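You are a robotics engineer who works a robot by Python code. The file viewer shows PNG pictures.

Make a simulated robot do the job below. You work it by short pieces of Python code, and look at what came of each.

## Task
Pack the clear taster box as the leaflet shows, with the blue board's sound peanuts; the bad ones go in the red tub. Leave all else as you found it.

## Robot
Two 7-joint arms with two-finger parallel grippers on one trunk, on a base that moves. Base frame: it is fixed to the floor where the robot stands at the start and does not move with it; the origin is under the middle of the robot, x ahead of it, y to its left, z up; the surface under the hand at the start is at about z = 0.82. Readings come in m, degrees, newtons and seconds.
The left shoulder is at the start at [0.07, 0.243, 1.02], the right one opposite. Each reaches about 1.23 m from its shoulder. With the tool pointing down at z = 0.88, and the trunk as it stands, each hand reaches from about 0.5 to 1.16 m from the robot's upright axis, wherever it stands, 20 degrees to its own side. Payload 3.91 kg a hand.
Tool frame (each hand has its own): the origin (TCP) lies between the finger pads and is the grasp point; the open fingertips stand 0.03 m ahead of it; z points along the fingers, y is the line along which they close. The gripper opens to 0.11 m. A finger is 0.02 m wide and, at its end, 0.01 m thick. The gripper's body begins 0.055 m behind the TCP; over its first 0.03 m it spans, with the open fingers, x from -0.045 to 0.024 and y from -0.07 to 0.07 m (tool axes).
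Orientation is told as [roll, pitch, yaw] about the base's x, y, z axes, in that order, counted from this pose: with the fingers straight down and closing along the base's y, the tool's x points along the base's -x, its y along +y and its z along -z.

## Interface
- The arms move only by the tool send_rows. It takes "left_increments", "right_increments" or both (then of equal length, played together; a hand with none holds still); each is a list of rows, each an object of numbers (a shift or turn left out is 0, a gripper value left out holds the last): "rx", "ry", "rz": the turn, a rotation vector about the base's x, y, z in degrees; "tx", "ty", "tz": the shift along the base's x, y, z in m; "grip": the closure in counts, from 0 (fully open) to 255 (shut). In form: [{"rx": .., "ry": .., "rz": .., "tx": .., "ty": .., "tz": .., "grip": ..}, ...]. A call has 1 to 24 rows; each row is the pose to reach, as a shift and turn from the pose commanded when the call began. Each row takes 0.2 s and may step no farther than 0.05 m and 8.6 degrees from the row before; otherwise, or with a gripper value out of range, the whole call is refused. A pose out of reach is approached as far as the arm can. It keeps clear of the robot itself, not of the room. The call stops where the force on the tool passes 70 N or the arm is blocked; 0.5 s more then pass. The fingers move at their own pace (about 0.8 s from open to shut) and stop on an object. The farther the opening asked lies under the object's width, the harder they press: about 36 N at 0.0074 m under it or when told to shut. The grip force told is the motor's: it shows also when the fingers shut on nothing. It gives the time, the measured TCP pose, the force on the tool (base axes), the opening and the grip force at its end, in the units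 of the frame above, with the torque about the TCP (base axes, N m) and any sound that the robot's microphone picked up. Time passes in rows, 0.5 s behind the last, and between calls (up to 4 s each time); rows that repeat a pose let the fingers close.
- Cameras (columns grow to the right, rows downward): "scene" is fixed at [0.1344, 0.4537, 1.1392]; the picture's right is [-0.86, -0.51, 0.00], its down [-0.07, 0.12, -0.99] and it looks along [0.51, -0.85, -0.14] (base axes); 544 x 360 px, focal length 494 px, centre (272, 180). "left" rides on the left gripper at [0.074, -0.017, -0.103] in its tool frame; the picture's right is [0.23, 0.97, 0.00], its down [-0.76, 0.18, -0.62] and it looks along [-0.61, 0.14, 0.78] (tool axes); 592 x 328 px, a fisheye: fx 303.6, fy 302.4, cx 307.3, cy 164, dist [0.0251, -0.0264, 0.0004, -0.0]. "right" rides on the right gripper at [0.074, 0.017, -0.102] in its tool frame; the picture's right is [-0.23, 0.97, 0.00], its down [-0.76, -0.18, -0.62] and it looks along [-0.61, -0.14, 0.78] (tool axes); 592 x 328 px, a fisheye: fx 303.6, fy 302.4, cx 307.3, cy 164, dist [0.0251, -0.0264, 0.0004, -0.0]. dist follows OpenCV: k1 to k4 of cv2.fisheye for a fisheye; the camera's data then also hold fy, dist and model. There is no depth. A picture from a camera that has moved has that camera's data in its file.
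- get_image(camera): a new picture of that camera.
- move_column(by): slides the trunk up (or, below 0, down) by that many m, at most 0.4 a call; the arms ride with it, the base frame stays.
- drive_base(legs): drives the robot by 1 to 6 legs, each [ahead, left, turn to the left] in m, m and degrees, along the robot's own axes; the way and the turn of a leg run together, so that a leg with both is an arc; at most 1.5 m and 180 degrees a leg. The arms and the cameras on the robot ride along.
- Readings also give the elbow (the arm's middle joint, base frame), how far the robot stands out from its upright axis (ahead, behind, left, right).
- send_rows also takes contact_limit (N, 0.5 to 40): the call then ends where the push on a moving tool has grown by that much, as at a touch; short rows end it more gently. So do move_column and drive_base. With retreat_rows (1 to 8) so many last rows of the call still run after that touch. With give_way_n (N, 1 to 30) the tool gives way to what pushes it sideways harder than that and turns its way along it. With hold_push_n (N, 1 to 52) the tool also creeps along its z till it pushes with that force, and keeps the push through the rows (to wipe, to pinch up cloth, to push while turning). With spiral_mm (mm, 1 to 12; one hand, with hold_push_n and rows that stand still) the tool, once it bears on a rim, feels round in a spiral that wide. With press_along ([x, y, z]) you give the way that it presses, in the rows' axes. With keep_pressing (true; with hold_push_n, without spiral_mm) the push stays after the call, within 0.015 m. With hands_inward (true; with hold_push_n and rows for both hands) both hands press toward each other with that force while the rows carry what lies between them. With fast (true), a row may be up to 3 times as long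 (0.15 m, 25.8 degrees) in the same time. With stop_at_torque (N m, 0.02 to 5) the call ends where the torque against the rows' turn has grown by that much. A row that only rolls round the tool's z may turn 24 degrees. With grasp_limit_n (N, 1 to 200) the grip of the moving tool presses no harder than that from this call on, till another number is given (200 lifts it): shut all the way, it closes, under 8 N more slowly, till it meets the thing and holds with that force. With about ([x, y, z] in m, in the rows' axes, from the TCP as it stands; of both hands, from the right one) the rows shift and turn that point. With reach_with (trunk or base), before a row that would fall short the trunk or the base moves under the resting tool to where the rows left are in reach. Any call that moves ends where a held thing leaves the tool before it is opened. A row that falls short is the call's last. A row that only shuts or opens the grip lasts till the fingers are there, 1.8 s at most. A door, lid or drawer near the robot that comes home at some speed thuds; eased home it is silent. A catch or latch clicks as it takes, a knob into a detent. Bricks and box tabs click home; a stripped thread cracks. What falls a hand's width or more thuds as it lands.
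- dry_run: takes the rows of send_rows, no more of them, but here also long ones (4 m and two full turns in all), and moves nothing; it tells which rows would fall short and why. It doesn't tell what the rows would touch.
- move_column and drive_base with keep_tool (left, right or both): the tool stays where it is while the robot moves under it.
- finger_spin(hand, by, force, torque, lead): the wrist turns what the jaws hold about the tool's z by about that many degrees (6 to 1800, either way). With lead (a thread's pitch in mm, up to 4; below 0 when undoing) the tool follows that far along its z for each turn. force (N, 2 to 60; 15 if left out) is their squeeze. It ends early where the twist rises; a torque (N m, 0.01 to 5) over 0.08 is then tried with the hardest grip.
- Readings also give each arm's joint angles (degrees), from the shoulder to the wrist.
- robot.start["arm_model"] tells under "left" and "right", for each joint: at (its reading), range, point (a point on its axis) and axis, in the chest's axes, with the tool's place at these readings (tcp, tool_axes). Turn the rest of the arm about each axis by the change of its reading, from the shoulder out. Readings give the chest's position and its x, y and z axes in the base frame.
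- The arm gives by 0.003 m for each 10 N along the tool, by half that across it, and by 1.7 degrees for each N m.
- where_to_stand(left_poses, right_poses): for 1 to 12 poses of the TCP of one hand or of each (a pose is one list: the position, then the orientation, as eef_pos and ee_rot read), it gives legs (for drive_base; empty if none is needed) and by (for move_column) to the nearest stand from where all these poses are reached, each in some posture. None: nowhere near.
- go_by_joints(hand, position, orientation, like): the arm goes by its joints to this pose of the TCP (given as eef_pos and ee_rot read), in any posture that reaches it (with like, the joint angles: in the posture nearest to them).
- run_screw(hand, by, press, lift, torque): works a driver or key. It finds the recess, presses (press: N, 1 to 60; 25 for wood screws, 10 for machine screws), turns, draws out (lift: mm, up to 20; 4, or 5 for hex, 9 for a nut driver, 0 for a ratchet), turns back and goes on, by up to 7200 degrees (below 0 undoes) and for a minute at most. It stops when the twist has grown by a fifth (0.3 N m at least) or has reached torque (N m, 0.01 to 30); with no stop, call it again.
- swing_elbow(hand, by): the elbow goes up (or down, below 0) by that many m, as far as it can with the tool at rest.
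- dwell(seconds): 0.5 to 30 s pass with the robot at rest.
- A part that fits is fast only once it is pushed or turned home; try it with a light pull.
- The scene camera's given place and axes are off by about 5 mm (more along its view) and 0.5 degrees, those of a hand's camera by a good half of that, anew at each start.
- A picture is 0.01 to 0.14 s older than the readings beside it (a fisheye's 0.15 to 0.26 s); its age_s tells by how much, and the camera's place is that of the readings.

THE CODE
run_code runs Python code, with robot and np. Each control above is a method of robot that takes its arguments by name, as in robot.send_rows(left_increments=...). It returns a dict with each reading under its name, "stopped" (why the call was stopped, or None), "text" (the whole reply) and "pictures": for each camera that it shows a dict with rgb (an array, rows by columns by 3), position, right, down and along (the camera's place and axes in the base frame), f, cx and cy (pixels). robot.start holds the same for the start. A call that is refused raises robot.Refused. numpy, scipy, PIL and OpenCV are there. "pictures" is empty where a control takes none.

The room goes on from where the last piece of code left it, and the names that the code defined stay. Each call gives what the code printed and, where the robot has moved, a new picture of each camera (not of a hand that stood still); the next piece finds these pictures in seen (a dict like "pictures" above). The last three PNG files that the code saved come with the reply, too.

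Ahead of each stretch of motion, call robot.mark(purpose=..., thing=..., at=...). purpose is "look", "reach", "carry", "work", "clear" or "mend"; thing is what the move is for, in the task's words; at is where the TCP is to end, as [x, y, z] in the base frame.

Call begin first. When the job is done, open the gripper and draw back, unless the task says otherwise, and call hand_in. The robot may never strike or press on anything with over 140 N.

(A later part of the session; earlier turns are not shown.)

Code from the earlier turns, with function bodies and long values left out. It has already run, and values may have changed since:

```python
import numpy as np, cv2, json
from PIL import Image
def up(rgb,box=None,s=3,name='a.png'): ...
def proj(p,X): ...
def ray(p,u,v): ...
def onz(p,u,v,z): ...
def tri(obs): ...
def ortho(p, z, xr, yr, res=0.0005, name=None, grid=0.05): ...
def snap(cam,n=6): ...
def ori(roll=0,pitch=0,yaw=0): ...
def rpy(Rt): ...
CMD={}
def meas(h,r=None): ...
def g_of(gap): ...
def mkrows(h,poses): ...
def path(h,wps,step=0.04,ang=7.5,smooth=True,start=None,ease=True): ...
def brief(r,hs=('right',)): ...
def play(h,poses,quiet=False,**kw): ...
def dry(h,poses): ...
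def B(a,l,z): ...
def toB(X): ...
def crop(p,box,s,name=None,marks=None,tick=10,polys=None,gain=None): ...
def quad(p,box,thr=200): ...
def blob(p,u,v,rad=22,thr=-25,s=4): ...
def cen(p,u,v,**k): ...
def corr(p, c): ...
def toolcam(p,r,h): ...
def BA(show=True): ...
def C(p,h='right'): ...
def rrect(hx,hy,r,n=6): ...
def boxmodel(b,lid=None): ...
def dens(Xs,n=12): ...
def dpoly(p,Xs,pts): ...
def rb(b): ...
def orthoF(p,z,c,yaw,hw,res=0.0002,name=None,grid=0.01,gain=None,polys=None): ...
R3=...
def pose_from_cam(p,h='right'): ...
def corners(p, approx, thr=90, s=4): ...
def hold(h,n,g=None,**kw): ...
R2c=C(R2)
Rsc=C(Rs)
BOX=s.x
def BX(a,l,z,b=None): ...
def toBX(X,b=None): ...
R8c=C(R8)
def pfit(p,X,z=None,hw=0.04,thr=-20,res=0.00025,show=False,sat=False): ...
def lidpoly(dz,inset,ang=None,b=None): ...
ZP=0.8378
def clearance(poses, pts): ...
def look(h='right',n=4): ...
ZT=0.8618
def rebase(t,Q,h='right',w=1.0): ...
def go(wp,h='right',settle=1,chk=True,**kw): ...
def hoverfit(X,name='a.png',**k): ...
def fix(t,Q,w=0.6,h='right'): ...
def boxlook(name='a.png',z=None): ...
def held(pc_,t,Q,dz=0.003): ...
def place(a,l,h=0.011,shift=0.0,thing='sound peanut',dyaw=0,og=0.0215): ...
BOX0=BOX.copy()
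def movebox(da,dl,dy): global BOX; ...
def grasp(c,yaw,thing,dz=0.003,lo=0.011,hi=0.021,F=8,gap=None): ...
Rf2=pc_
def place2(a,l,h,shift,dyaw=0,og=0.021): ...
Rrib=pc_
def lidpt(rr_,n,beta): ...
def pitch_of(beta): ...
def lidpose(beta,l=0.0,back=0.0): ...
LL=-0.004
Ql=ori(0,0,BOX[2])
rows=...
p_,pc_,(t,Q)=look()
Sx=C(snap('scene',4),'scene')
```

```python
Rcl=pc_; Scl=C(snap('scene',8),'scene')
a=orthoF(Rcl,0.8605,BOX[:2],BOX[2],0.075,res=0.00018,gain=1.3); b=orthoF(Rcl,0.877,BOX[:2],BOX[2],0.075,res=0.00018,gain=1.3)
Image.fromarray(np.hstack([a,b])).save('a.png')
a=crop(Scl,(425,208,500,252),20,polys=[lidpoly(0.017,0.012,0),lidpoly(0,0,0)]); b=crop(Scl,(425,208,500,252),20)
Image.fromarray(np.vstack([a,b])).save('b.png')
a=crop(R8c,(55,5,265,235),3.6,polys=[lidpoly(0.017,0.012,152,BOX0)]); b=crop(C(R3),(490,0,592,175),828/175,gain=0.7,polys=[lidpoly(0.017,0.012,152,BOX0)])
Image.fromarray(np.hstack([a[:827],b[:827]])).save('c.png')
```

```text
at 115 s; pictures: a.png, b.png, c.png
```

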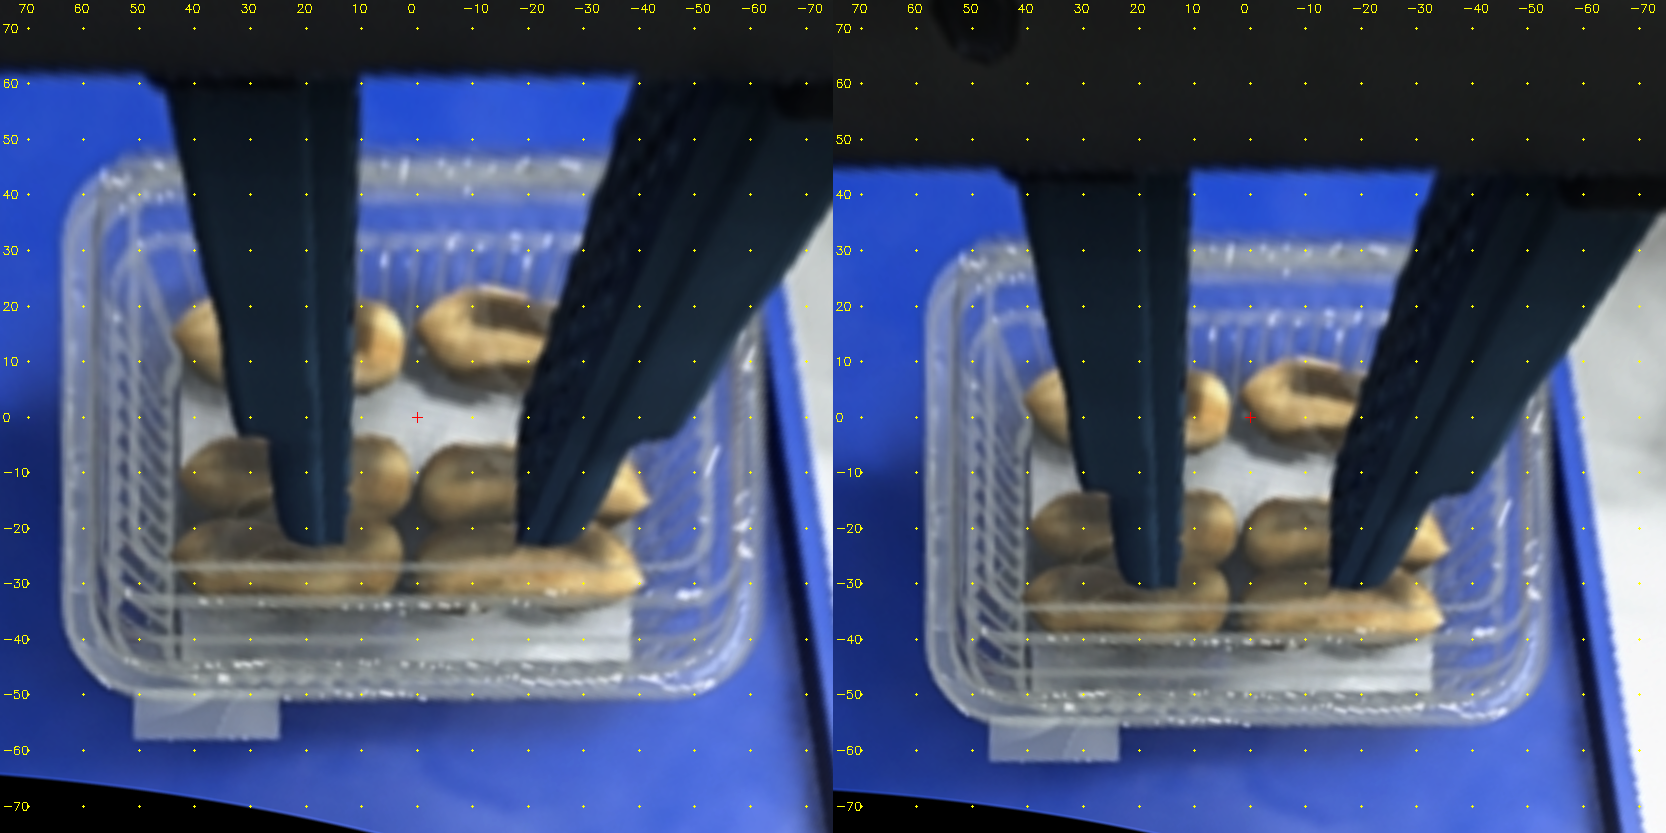

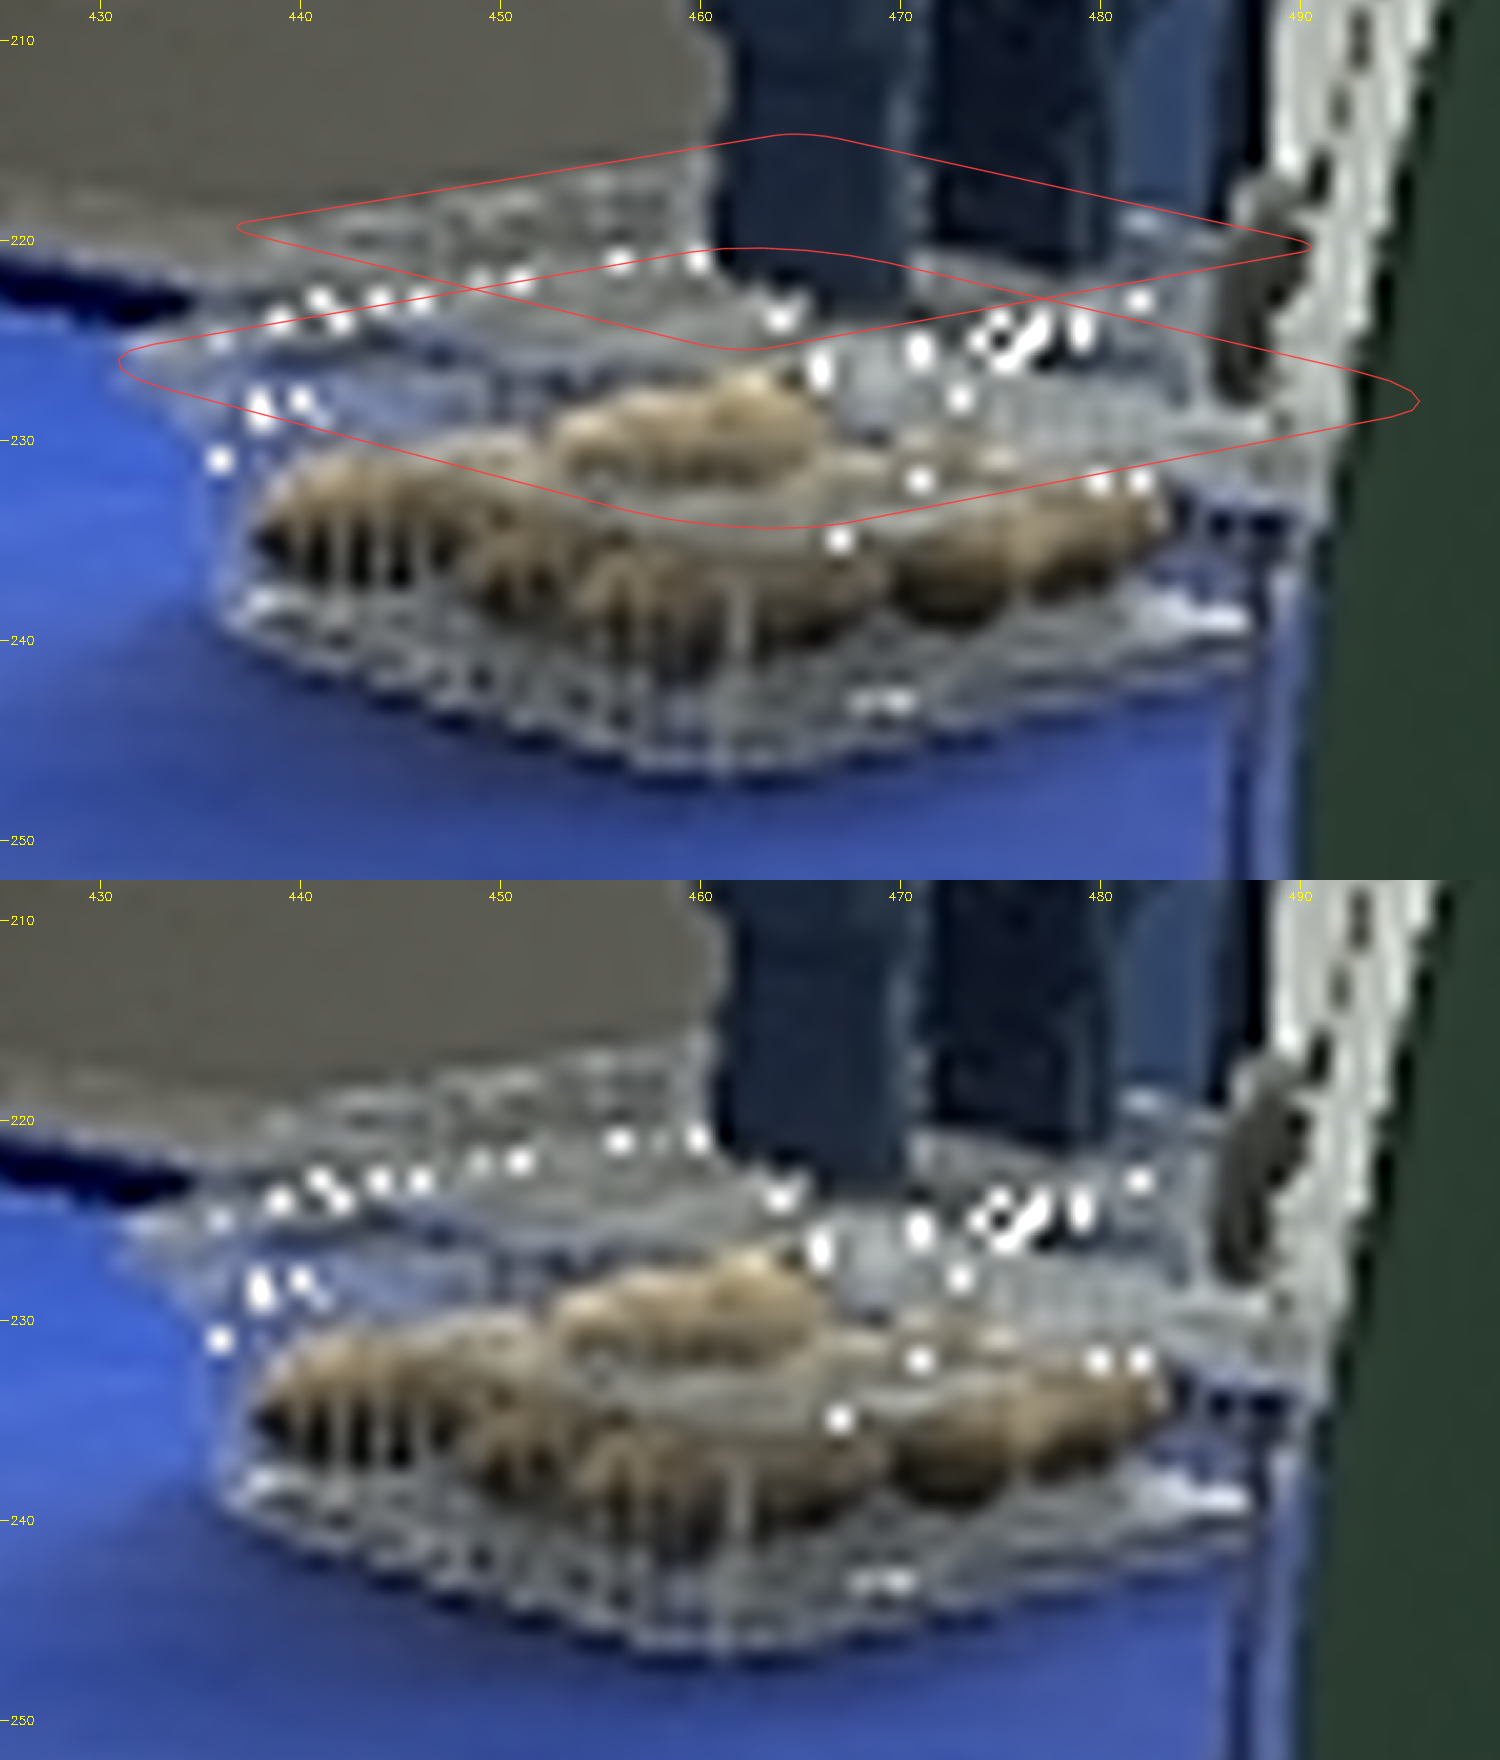

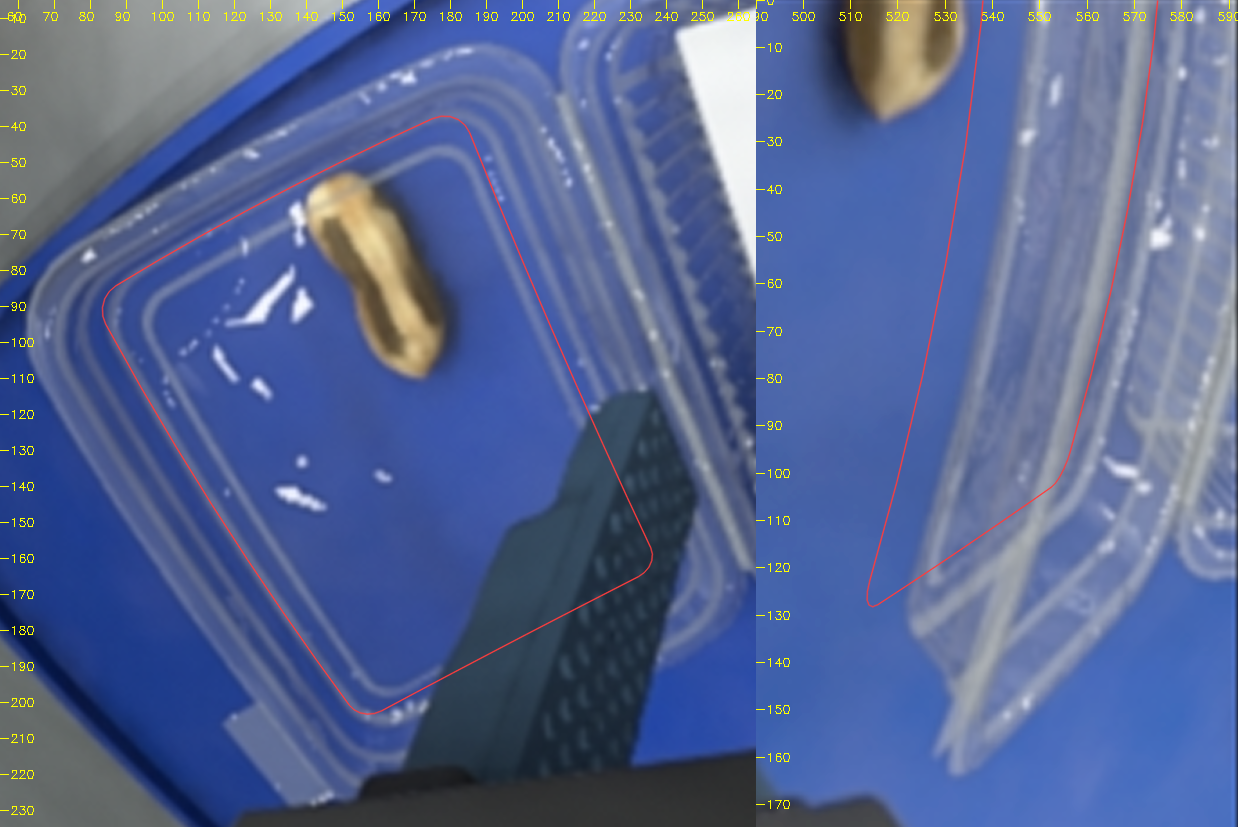

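```python
r=hold('right',6,hold_push_n=14)
p_,pc_,(t,Q)=look(); print(toBX(t))
a=orthoF(pc_,0.8605,BOX[:2],BOX[2],0.075,res=0.00018,gain=1.3); b=orthoF(Rcl,0.8605,BOX[:2],BOX[2],0.075,res=0.00018,gain=1.3)
Image.fromarray(np.hstack([a,b])).save('a.png')
```

```text
t 116.5 stopped None
right [0.3061, -0.7242, 0.9098] [0.1, 0.2, -28.7] F [0.0, 1.2, 14.6] gap 0.0259 gf 0.7 J [78.3, 120.3, -100.8, 124.9, 82.6, -69.2, 34.0] elb [-0.1647, -0.7266, 1.2826]
  > right joints allow a turn about the tool's z of: [140.0, -200.0]
  err mm [ 1.5 -0.7  0.4]
[-0.0221692  -0.00168201  0.90943135]
at 116 s; pictures: scene, a.png
```

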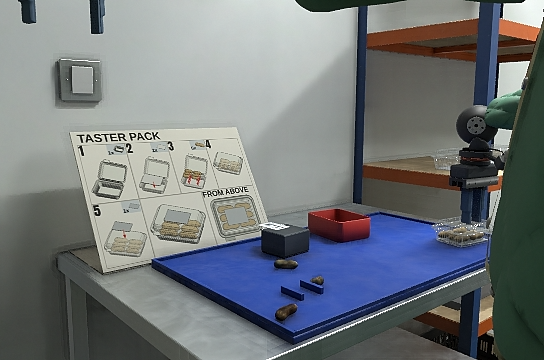

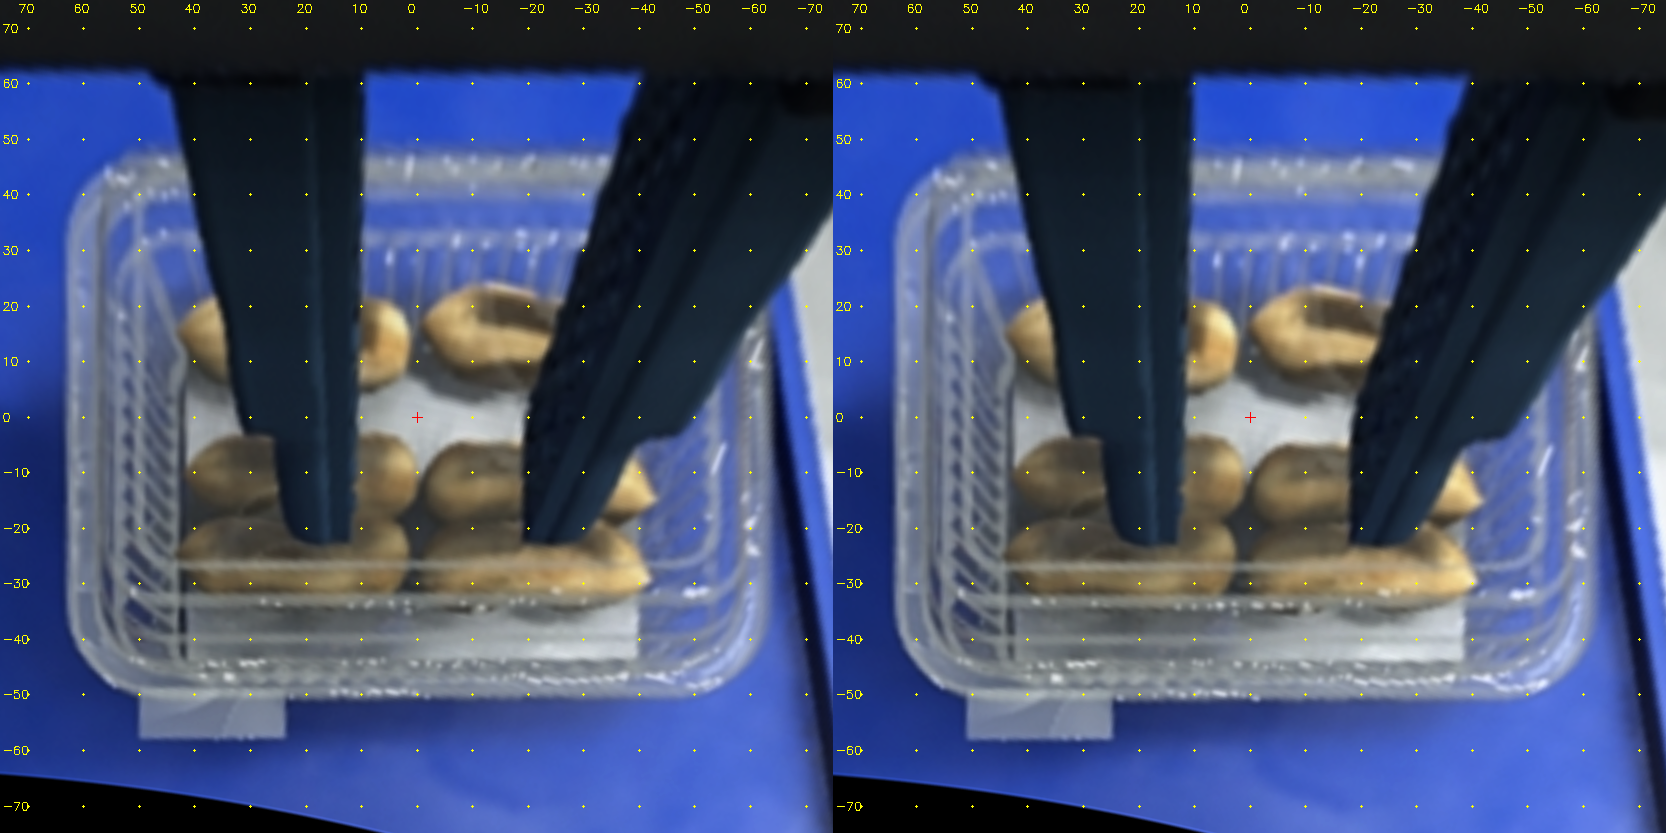

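```python
ZL=0.9096  # TCP height with tips on the lid
CMD['right']=(t-[0,0,0.004],Q)
Qb=ori(0,0,BOX[2]+90)
robot.mark(purpose="reach", thing="lid of the taster box (pull check)", at=BX(0,0,0.898).tolist())
r=go([(BX(-0.02,0,0.922),ori(0,0,BOX[2]+5),g_of(0.026)),(BX(-0.008,0,0.935),ori(0,0,BOX[2]+45),g_of(0.07)),(BX(0,0,0.922),Qb,g_of(0.097))],ang=8.3)
p_,pc_,(t,Q)=look(); print('err',((t-CMD['right'][0])*1000).round(1),rpy(Q).round(1),toBX(t))
a=orthoF(pc_,0.8605,BOX[:2],BOX[2],0.075,res=0.00018,gain=1.1); b=orthoF(pc_,0.876,BOX[:2],BOX[2],0.075,res=0.00018,gain=1.1)
Image.fromarray(np.hstack([a,b])).save('a.png')
Scl2=C(snap('scene',8),'scene'); crop(Scl2,(425,208,500,252),20,'b.png')
```

```text
t 120.1 stopped None
right [0.3261, -0.7323, 0.9215] [0.1, -0.3, 61.7] F [-1.2, -0.2, 0.0] gap 0.0966 gf 0.0 J [75.0, 118.6, -96.6, 123.4, 85.0, -69.3, -56.4] elb [-0.1475, -0.7357, 1.2946]
  > right joints allow a turn about the tool's z of: [230.0, -110.0]
  err mm [ 1.5  0.9 -0.5]
err [ 0.2 -1.2 -1.8] [ 0.2 -0.2 61.4] [ 7.60654892e-04 -9.30769008e-04  9.20192751e-01]
at 120 s; pictures: scene, right, a.png, b.png
```

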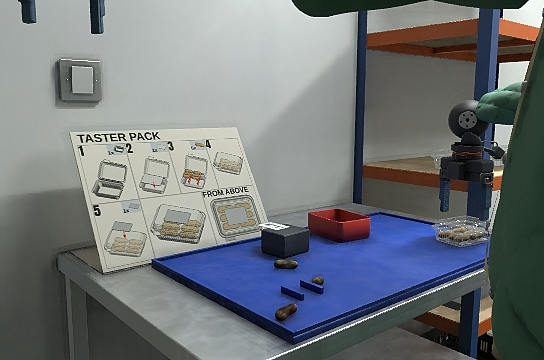

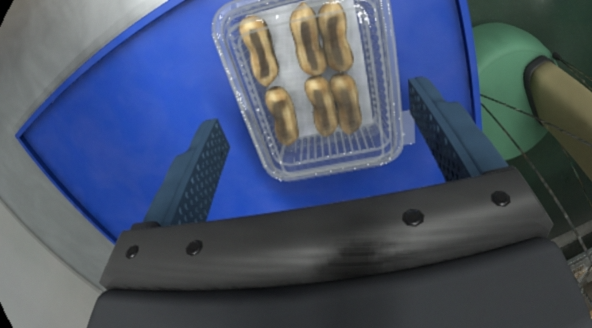

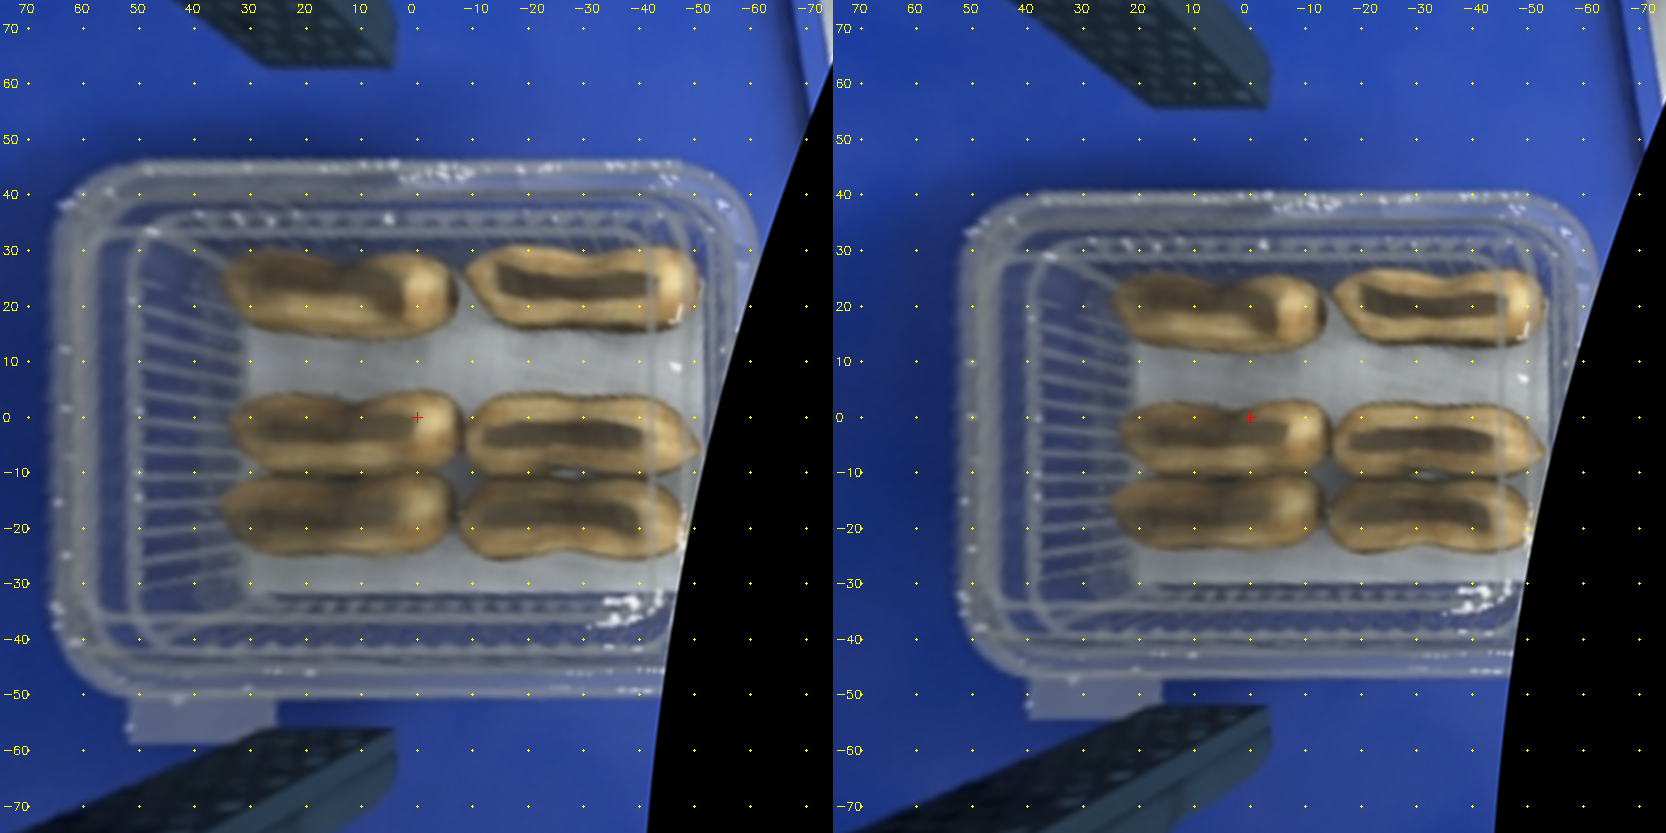

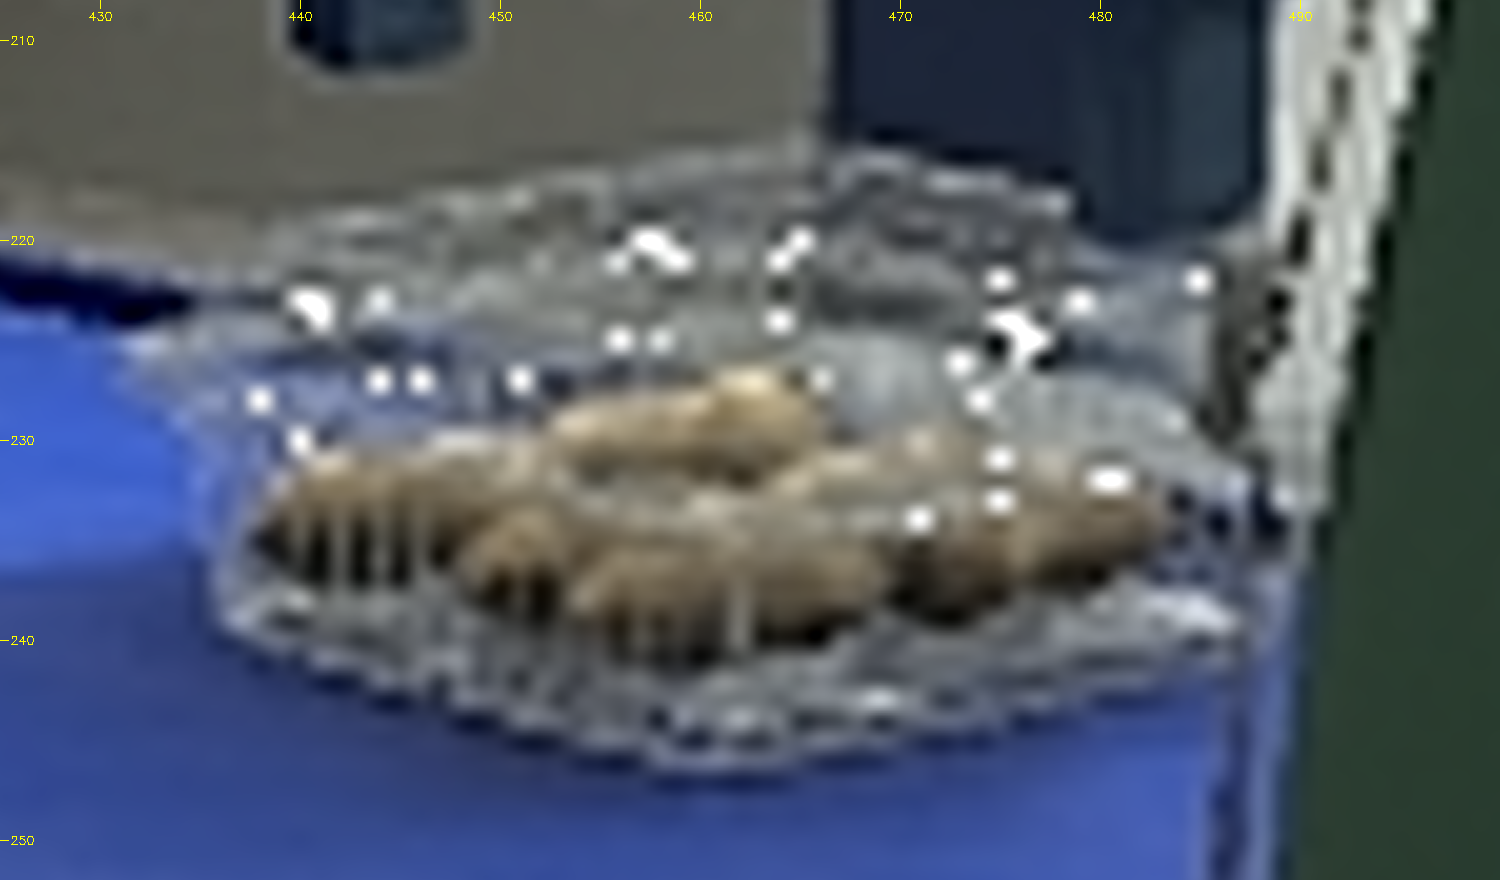

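```python
fix(t,Q,0.6); movebox(-0.002,0.001,0)
Qb=ori(0,0,BOX[2]+90); tg=BX(0,0,0.9005)
robot.mark(purpose="work", thing="lid of the taster box (pull check)", at=(tg+[0,0,0.007]).tolist())
r=play('right',[(tg+[0,0,dz],Qb,None) for dz in (0.011,0.003,0,0)]+[(tg,Qb,g_of(0.068))],grasp_limit_n=5)
pA,pAc,(tA,QA)=look()
assert 0.072<r['right_finger_gap']<0.09
r=play('right',[(tg+[0,0,dz],Qb,None) for dz in (0.003,0.007,0.008,0.008)])
pB,pBc,(tB,QB)=look(); print(tA,tB)
a=crop(pA,(190,0,450,215),3.2,tick=20); b=crop(pB,(190,0,450,215),3.2,tick=20); Image.fromarray(np.hstack([a,b])).save('a.png')
Sx=C(snap('scene',8),'scene'); Image.fromarray(np.vstack([crop(Scl2,(425,208,500,252),16),crop(Sx,(425,208,500,252),16)])).save('b.png')
```

```text
t 122.9 stopped None
right [0.3246, -0.7293, 0.9016] [0.2, 0.1, 61.7] F [-0.1, 0.4, -0.4] gap 0.0823 gf 4.3 J [74.8, 117.8, -98.7, 123.3, 83.3, -67.5, -55.4] elb [-0.1427, -0.7391, 1.2913]
  > right joints allow a turn about the tool's z of: [230.0, -110.0]
  err mm [1.3 2.1 1.1]
t 123.8 stopped None
right [0.3248, -0.7302, 0.9107] [0.2, 0.0, 61.7] F [-0.4, 0.5, -1.6] gap 0.0824 gf 4.5 J [74.7, 118.1, -97.7, 123.4, 84.0, -68.2, -55.7] elb [-0.1458, -0.7355, 1.2929]
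  > right joints allow a turn about the tool's z of: [230.0, -110.0]
  err mm [1.5 1.2 2.2]
[ 0.3255054  -0.73031447  0.89994939] [ 0.3247443  -0.73100413  0.90931825]
at 124 s; pictures: scene, right, a.png, b.png
```

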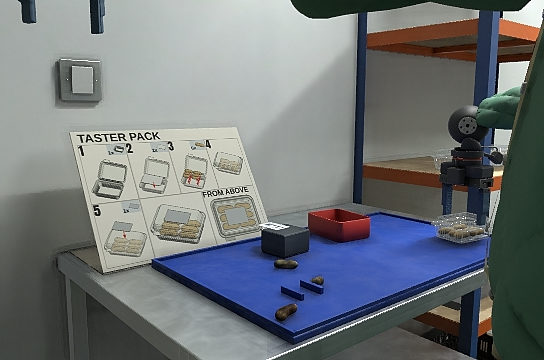

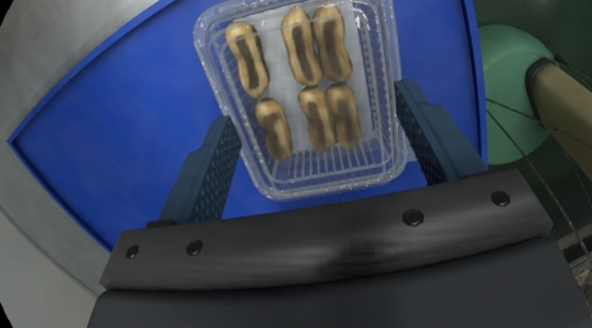

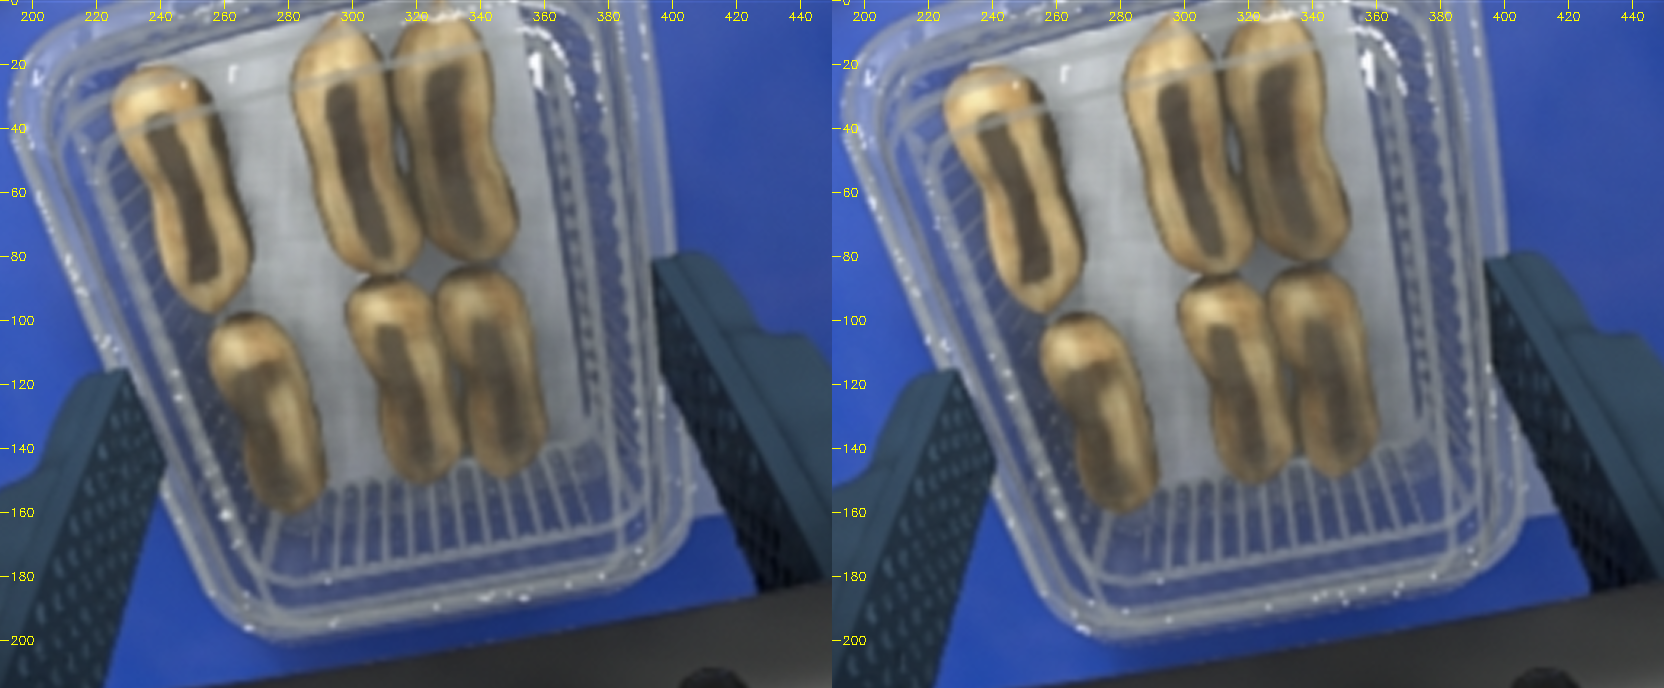

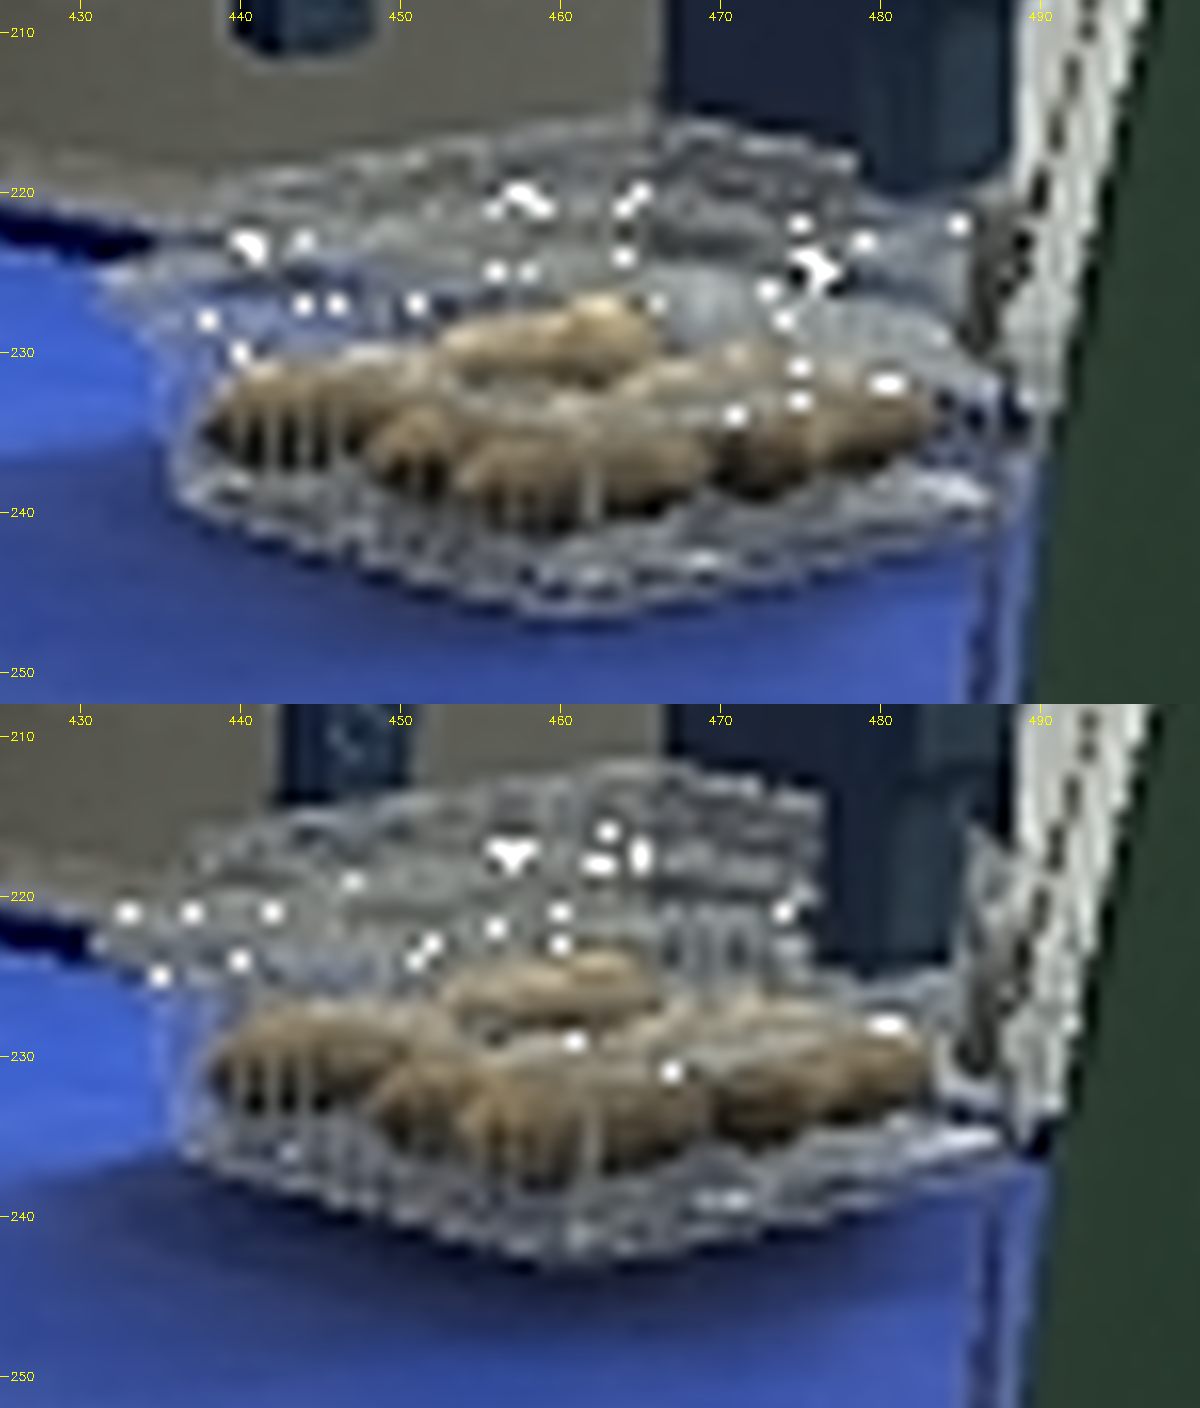

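```python
robot.mark(purpose="clear", thing="taster box", at=(tg+[0,0,0.035]).tolist())
r=play('right',[(tg+[0,0,dz],Qb,None) for dz in (0.004,0.0005,-0.0005,-0.0005)]+[(tg-[0,0,0.0005],Qb,g_of(0.094))]*2+[(tg+[0,0,0.012],Qb,None),(tg+[0,0,0.034],Qb,None)])
p_,pc_,(t,Q)=look(); Rbox=pc_
a=orthoF(pc_,0.8605,BOX[:2],BOX[2],0.075,res=0.0002,polys=[boxmodel(BOX)[0]]); Image.fromarray(a).save('b.png')
ims=[]
for n,p,X in (('brown',Rrib,[0.469,-0.148]),('green',Rf2,[0.577,-0.342]),('small',R2c,[0.487,-0.29])):
    f=pfit(p,np.array(X),show=True); im=f.pop('im'); ims.append(cv2.resize(im,(480,480))); print(n,f,toB(np.r_[f['c'],0]))
Image.fromarray(np.hstack(ims)).save('a.png')
orthoF(Rsc,0.88,np.array([0.6,-0.62]),-19,0.1,res=0.0003,name='c.png',grid=0.02)
```

```text
t 126.2 stopped None
right [0.3246, -0.7294, 0.9335] [0.1, -0.1, 61.6] F [0.3, 0.4, -0.7] gap 0.0945 gf 0.0 J [75.2, 119.3, -95.2, 124.3, 85.4, -70.6, -56.3] elb [-0.1572, -0.7317, 1.2946]
  > right joints allow a turn about the tool's z of: [230.0, -110.0]
  err mm [ 1.3  2.  -1. ]
brown {'c': array([ 0.4694, -0.1522]), 'ang': np.float64(88.2), 'L': np.float64(52.4), 'W': np.float64(17.6), 'Wm': np.float64(16.5)} [0.49337789 0.00891376 0.        ]
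green {'c': array([ 0.5749, -0.3455]), 'ang': np.float64(24.2), 'L': np.float64(46.0), 'W': np.float64(17.9), 'Wm': np.float64(17.9)} [ 0.65606243 -0.13950754  0.        ]
small {'c': array([ 0.4847, -0.2905]), 'ang': np.float64(76.8), 'L': np.float64(33.2), 'W': np.float64(16.7), 'Wm': np.float64(16.7)} [ 0.5528704  -0.11687026  0.        ]
at 126 s; pictures: scene, right, b.png, a.png, c.png
```

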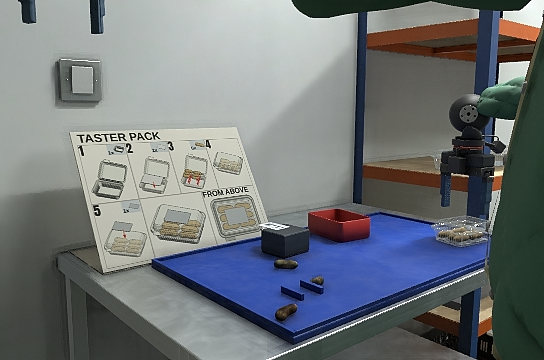

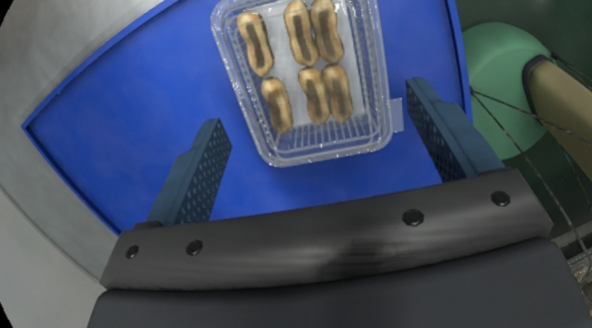

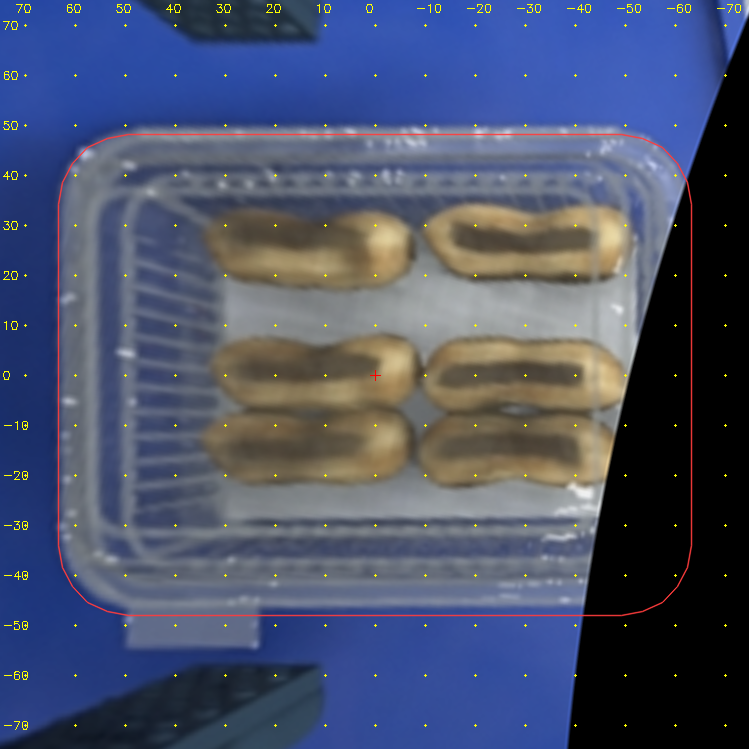

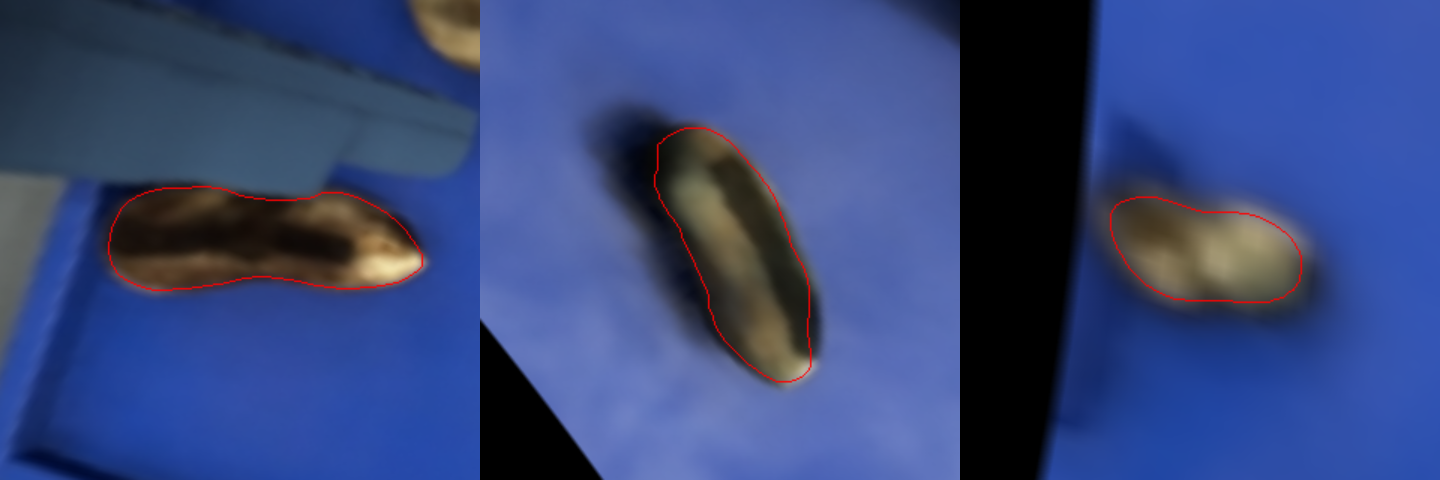

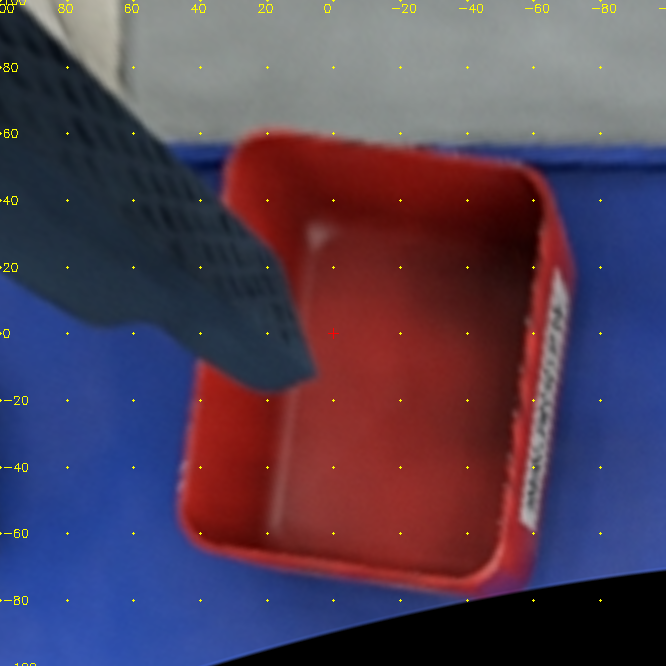

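```python
movebox(0.0018,-0.0005,0)
fix(t,Q,0.4)
X=np.array([0.4847,-0.2905,ZP])
robot.mark(purpose="reach", thing="bad peanut", at=[X[0],X[1],ZT+0.003])
pp=path('right',[(np.array([0.37,-0.60,0.942]),ori(0,0,66),g_of(0.06)),(np.array([0.47,-0.335,0.93]),ori(0,0,76),g_of(0.034)),(np.r_[X[:2],0.897],ori(0,0,77),g_of(0.034))],step=0.044)
dry('right',pp)
r=play('right',pp+[pp[-1]])
f,pc_,t,Q=hoverfit(X)
```

```text
every row is in reach
t 129.4 stopped None
right [0.486, -0.289, 0.8964] [0.1, -0.1, 77.0] F [0.4, -0.5, -0.5] gap 0.0523 gf 0.1 J [74.0, 69.9, -94.8, 139.0, 70.8, -81.4, -6.2] elb [0.2822, -0.7341, 1.1809]
  > right joints allow a turn about the tool's z of: [180.0, -160.0]
  err mm [ 1.3  1.5 -0.6]
err [ 2.4  1.7 -0.4] [-0.3 -0.  77. ]
{'c': array([ 0.4864, -0.2916]), 'ang': np.float64(82.1), 'L': np.float64(32.8), 'W': np.float64(16.5), 'Wm': np.float64(16.5)} shift [ 1.7 -1.1]
at 130 s; pictures: scene, right, a.png
```

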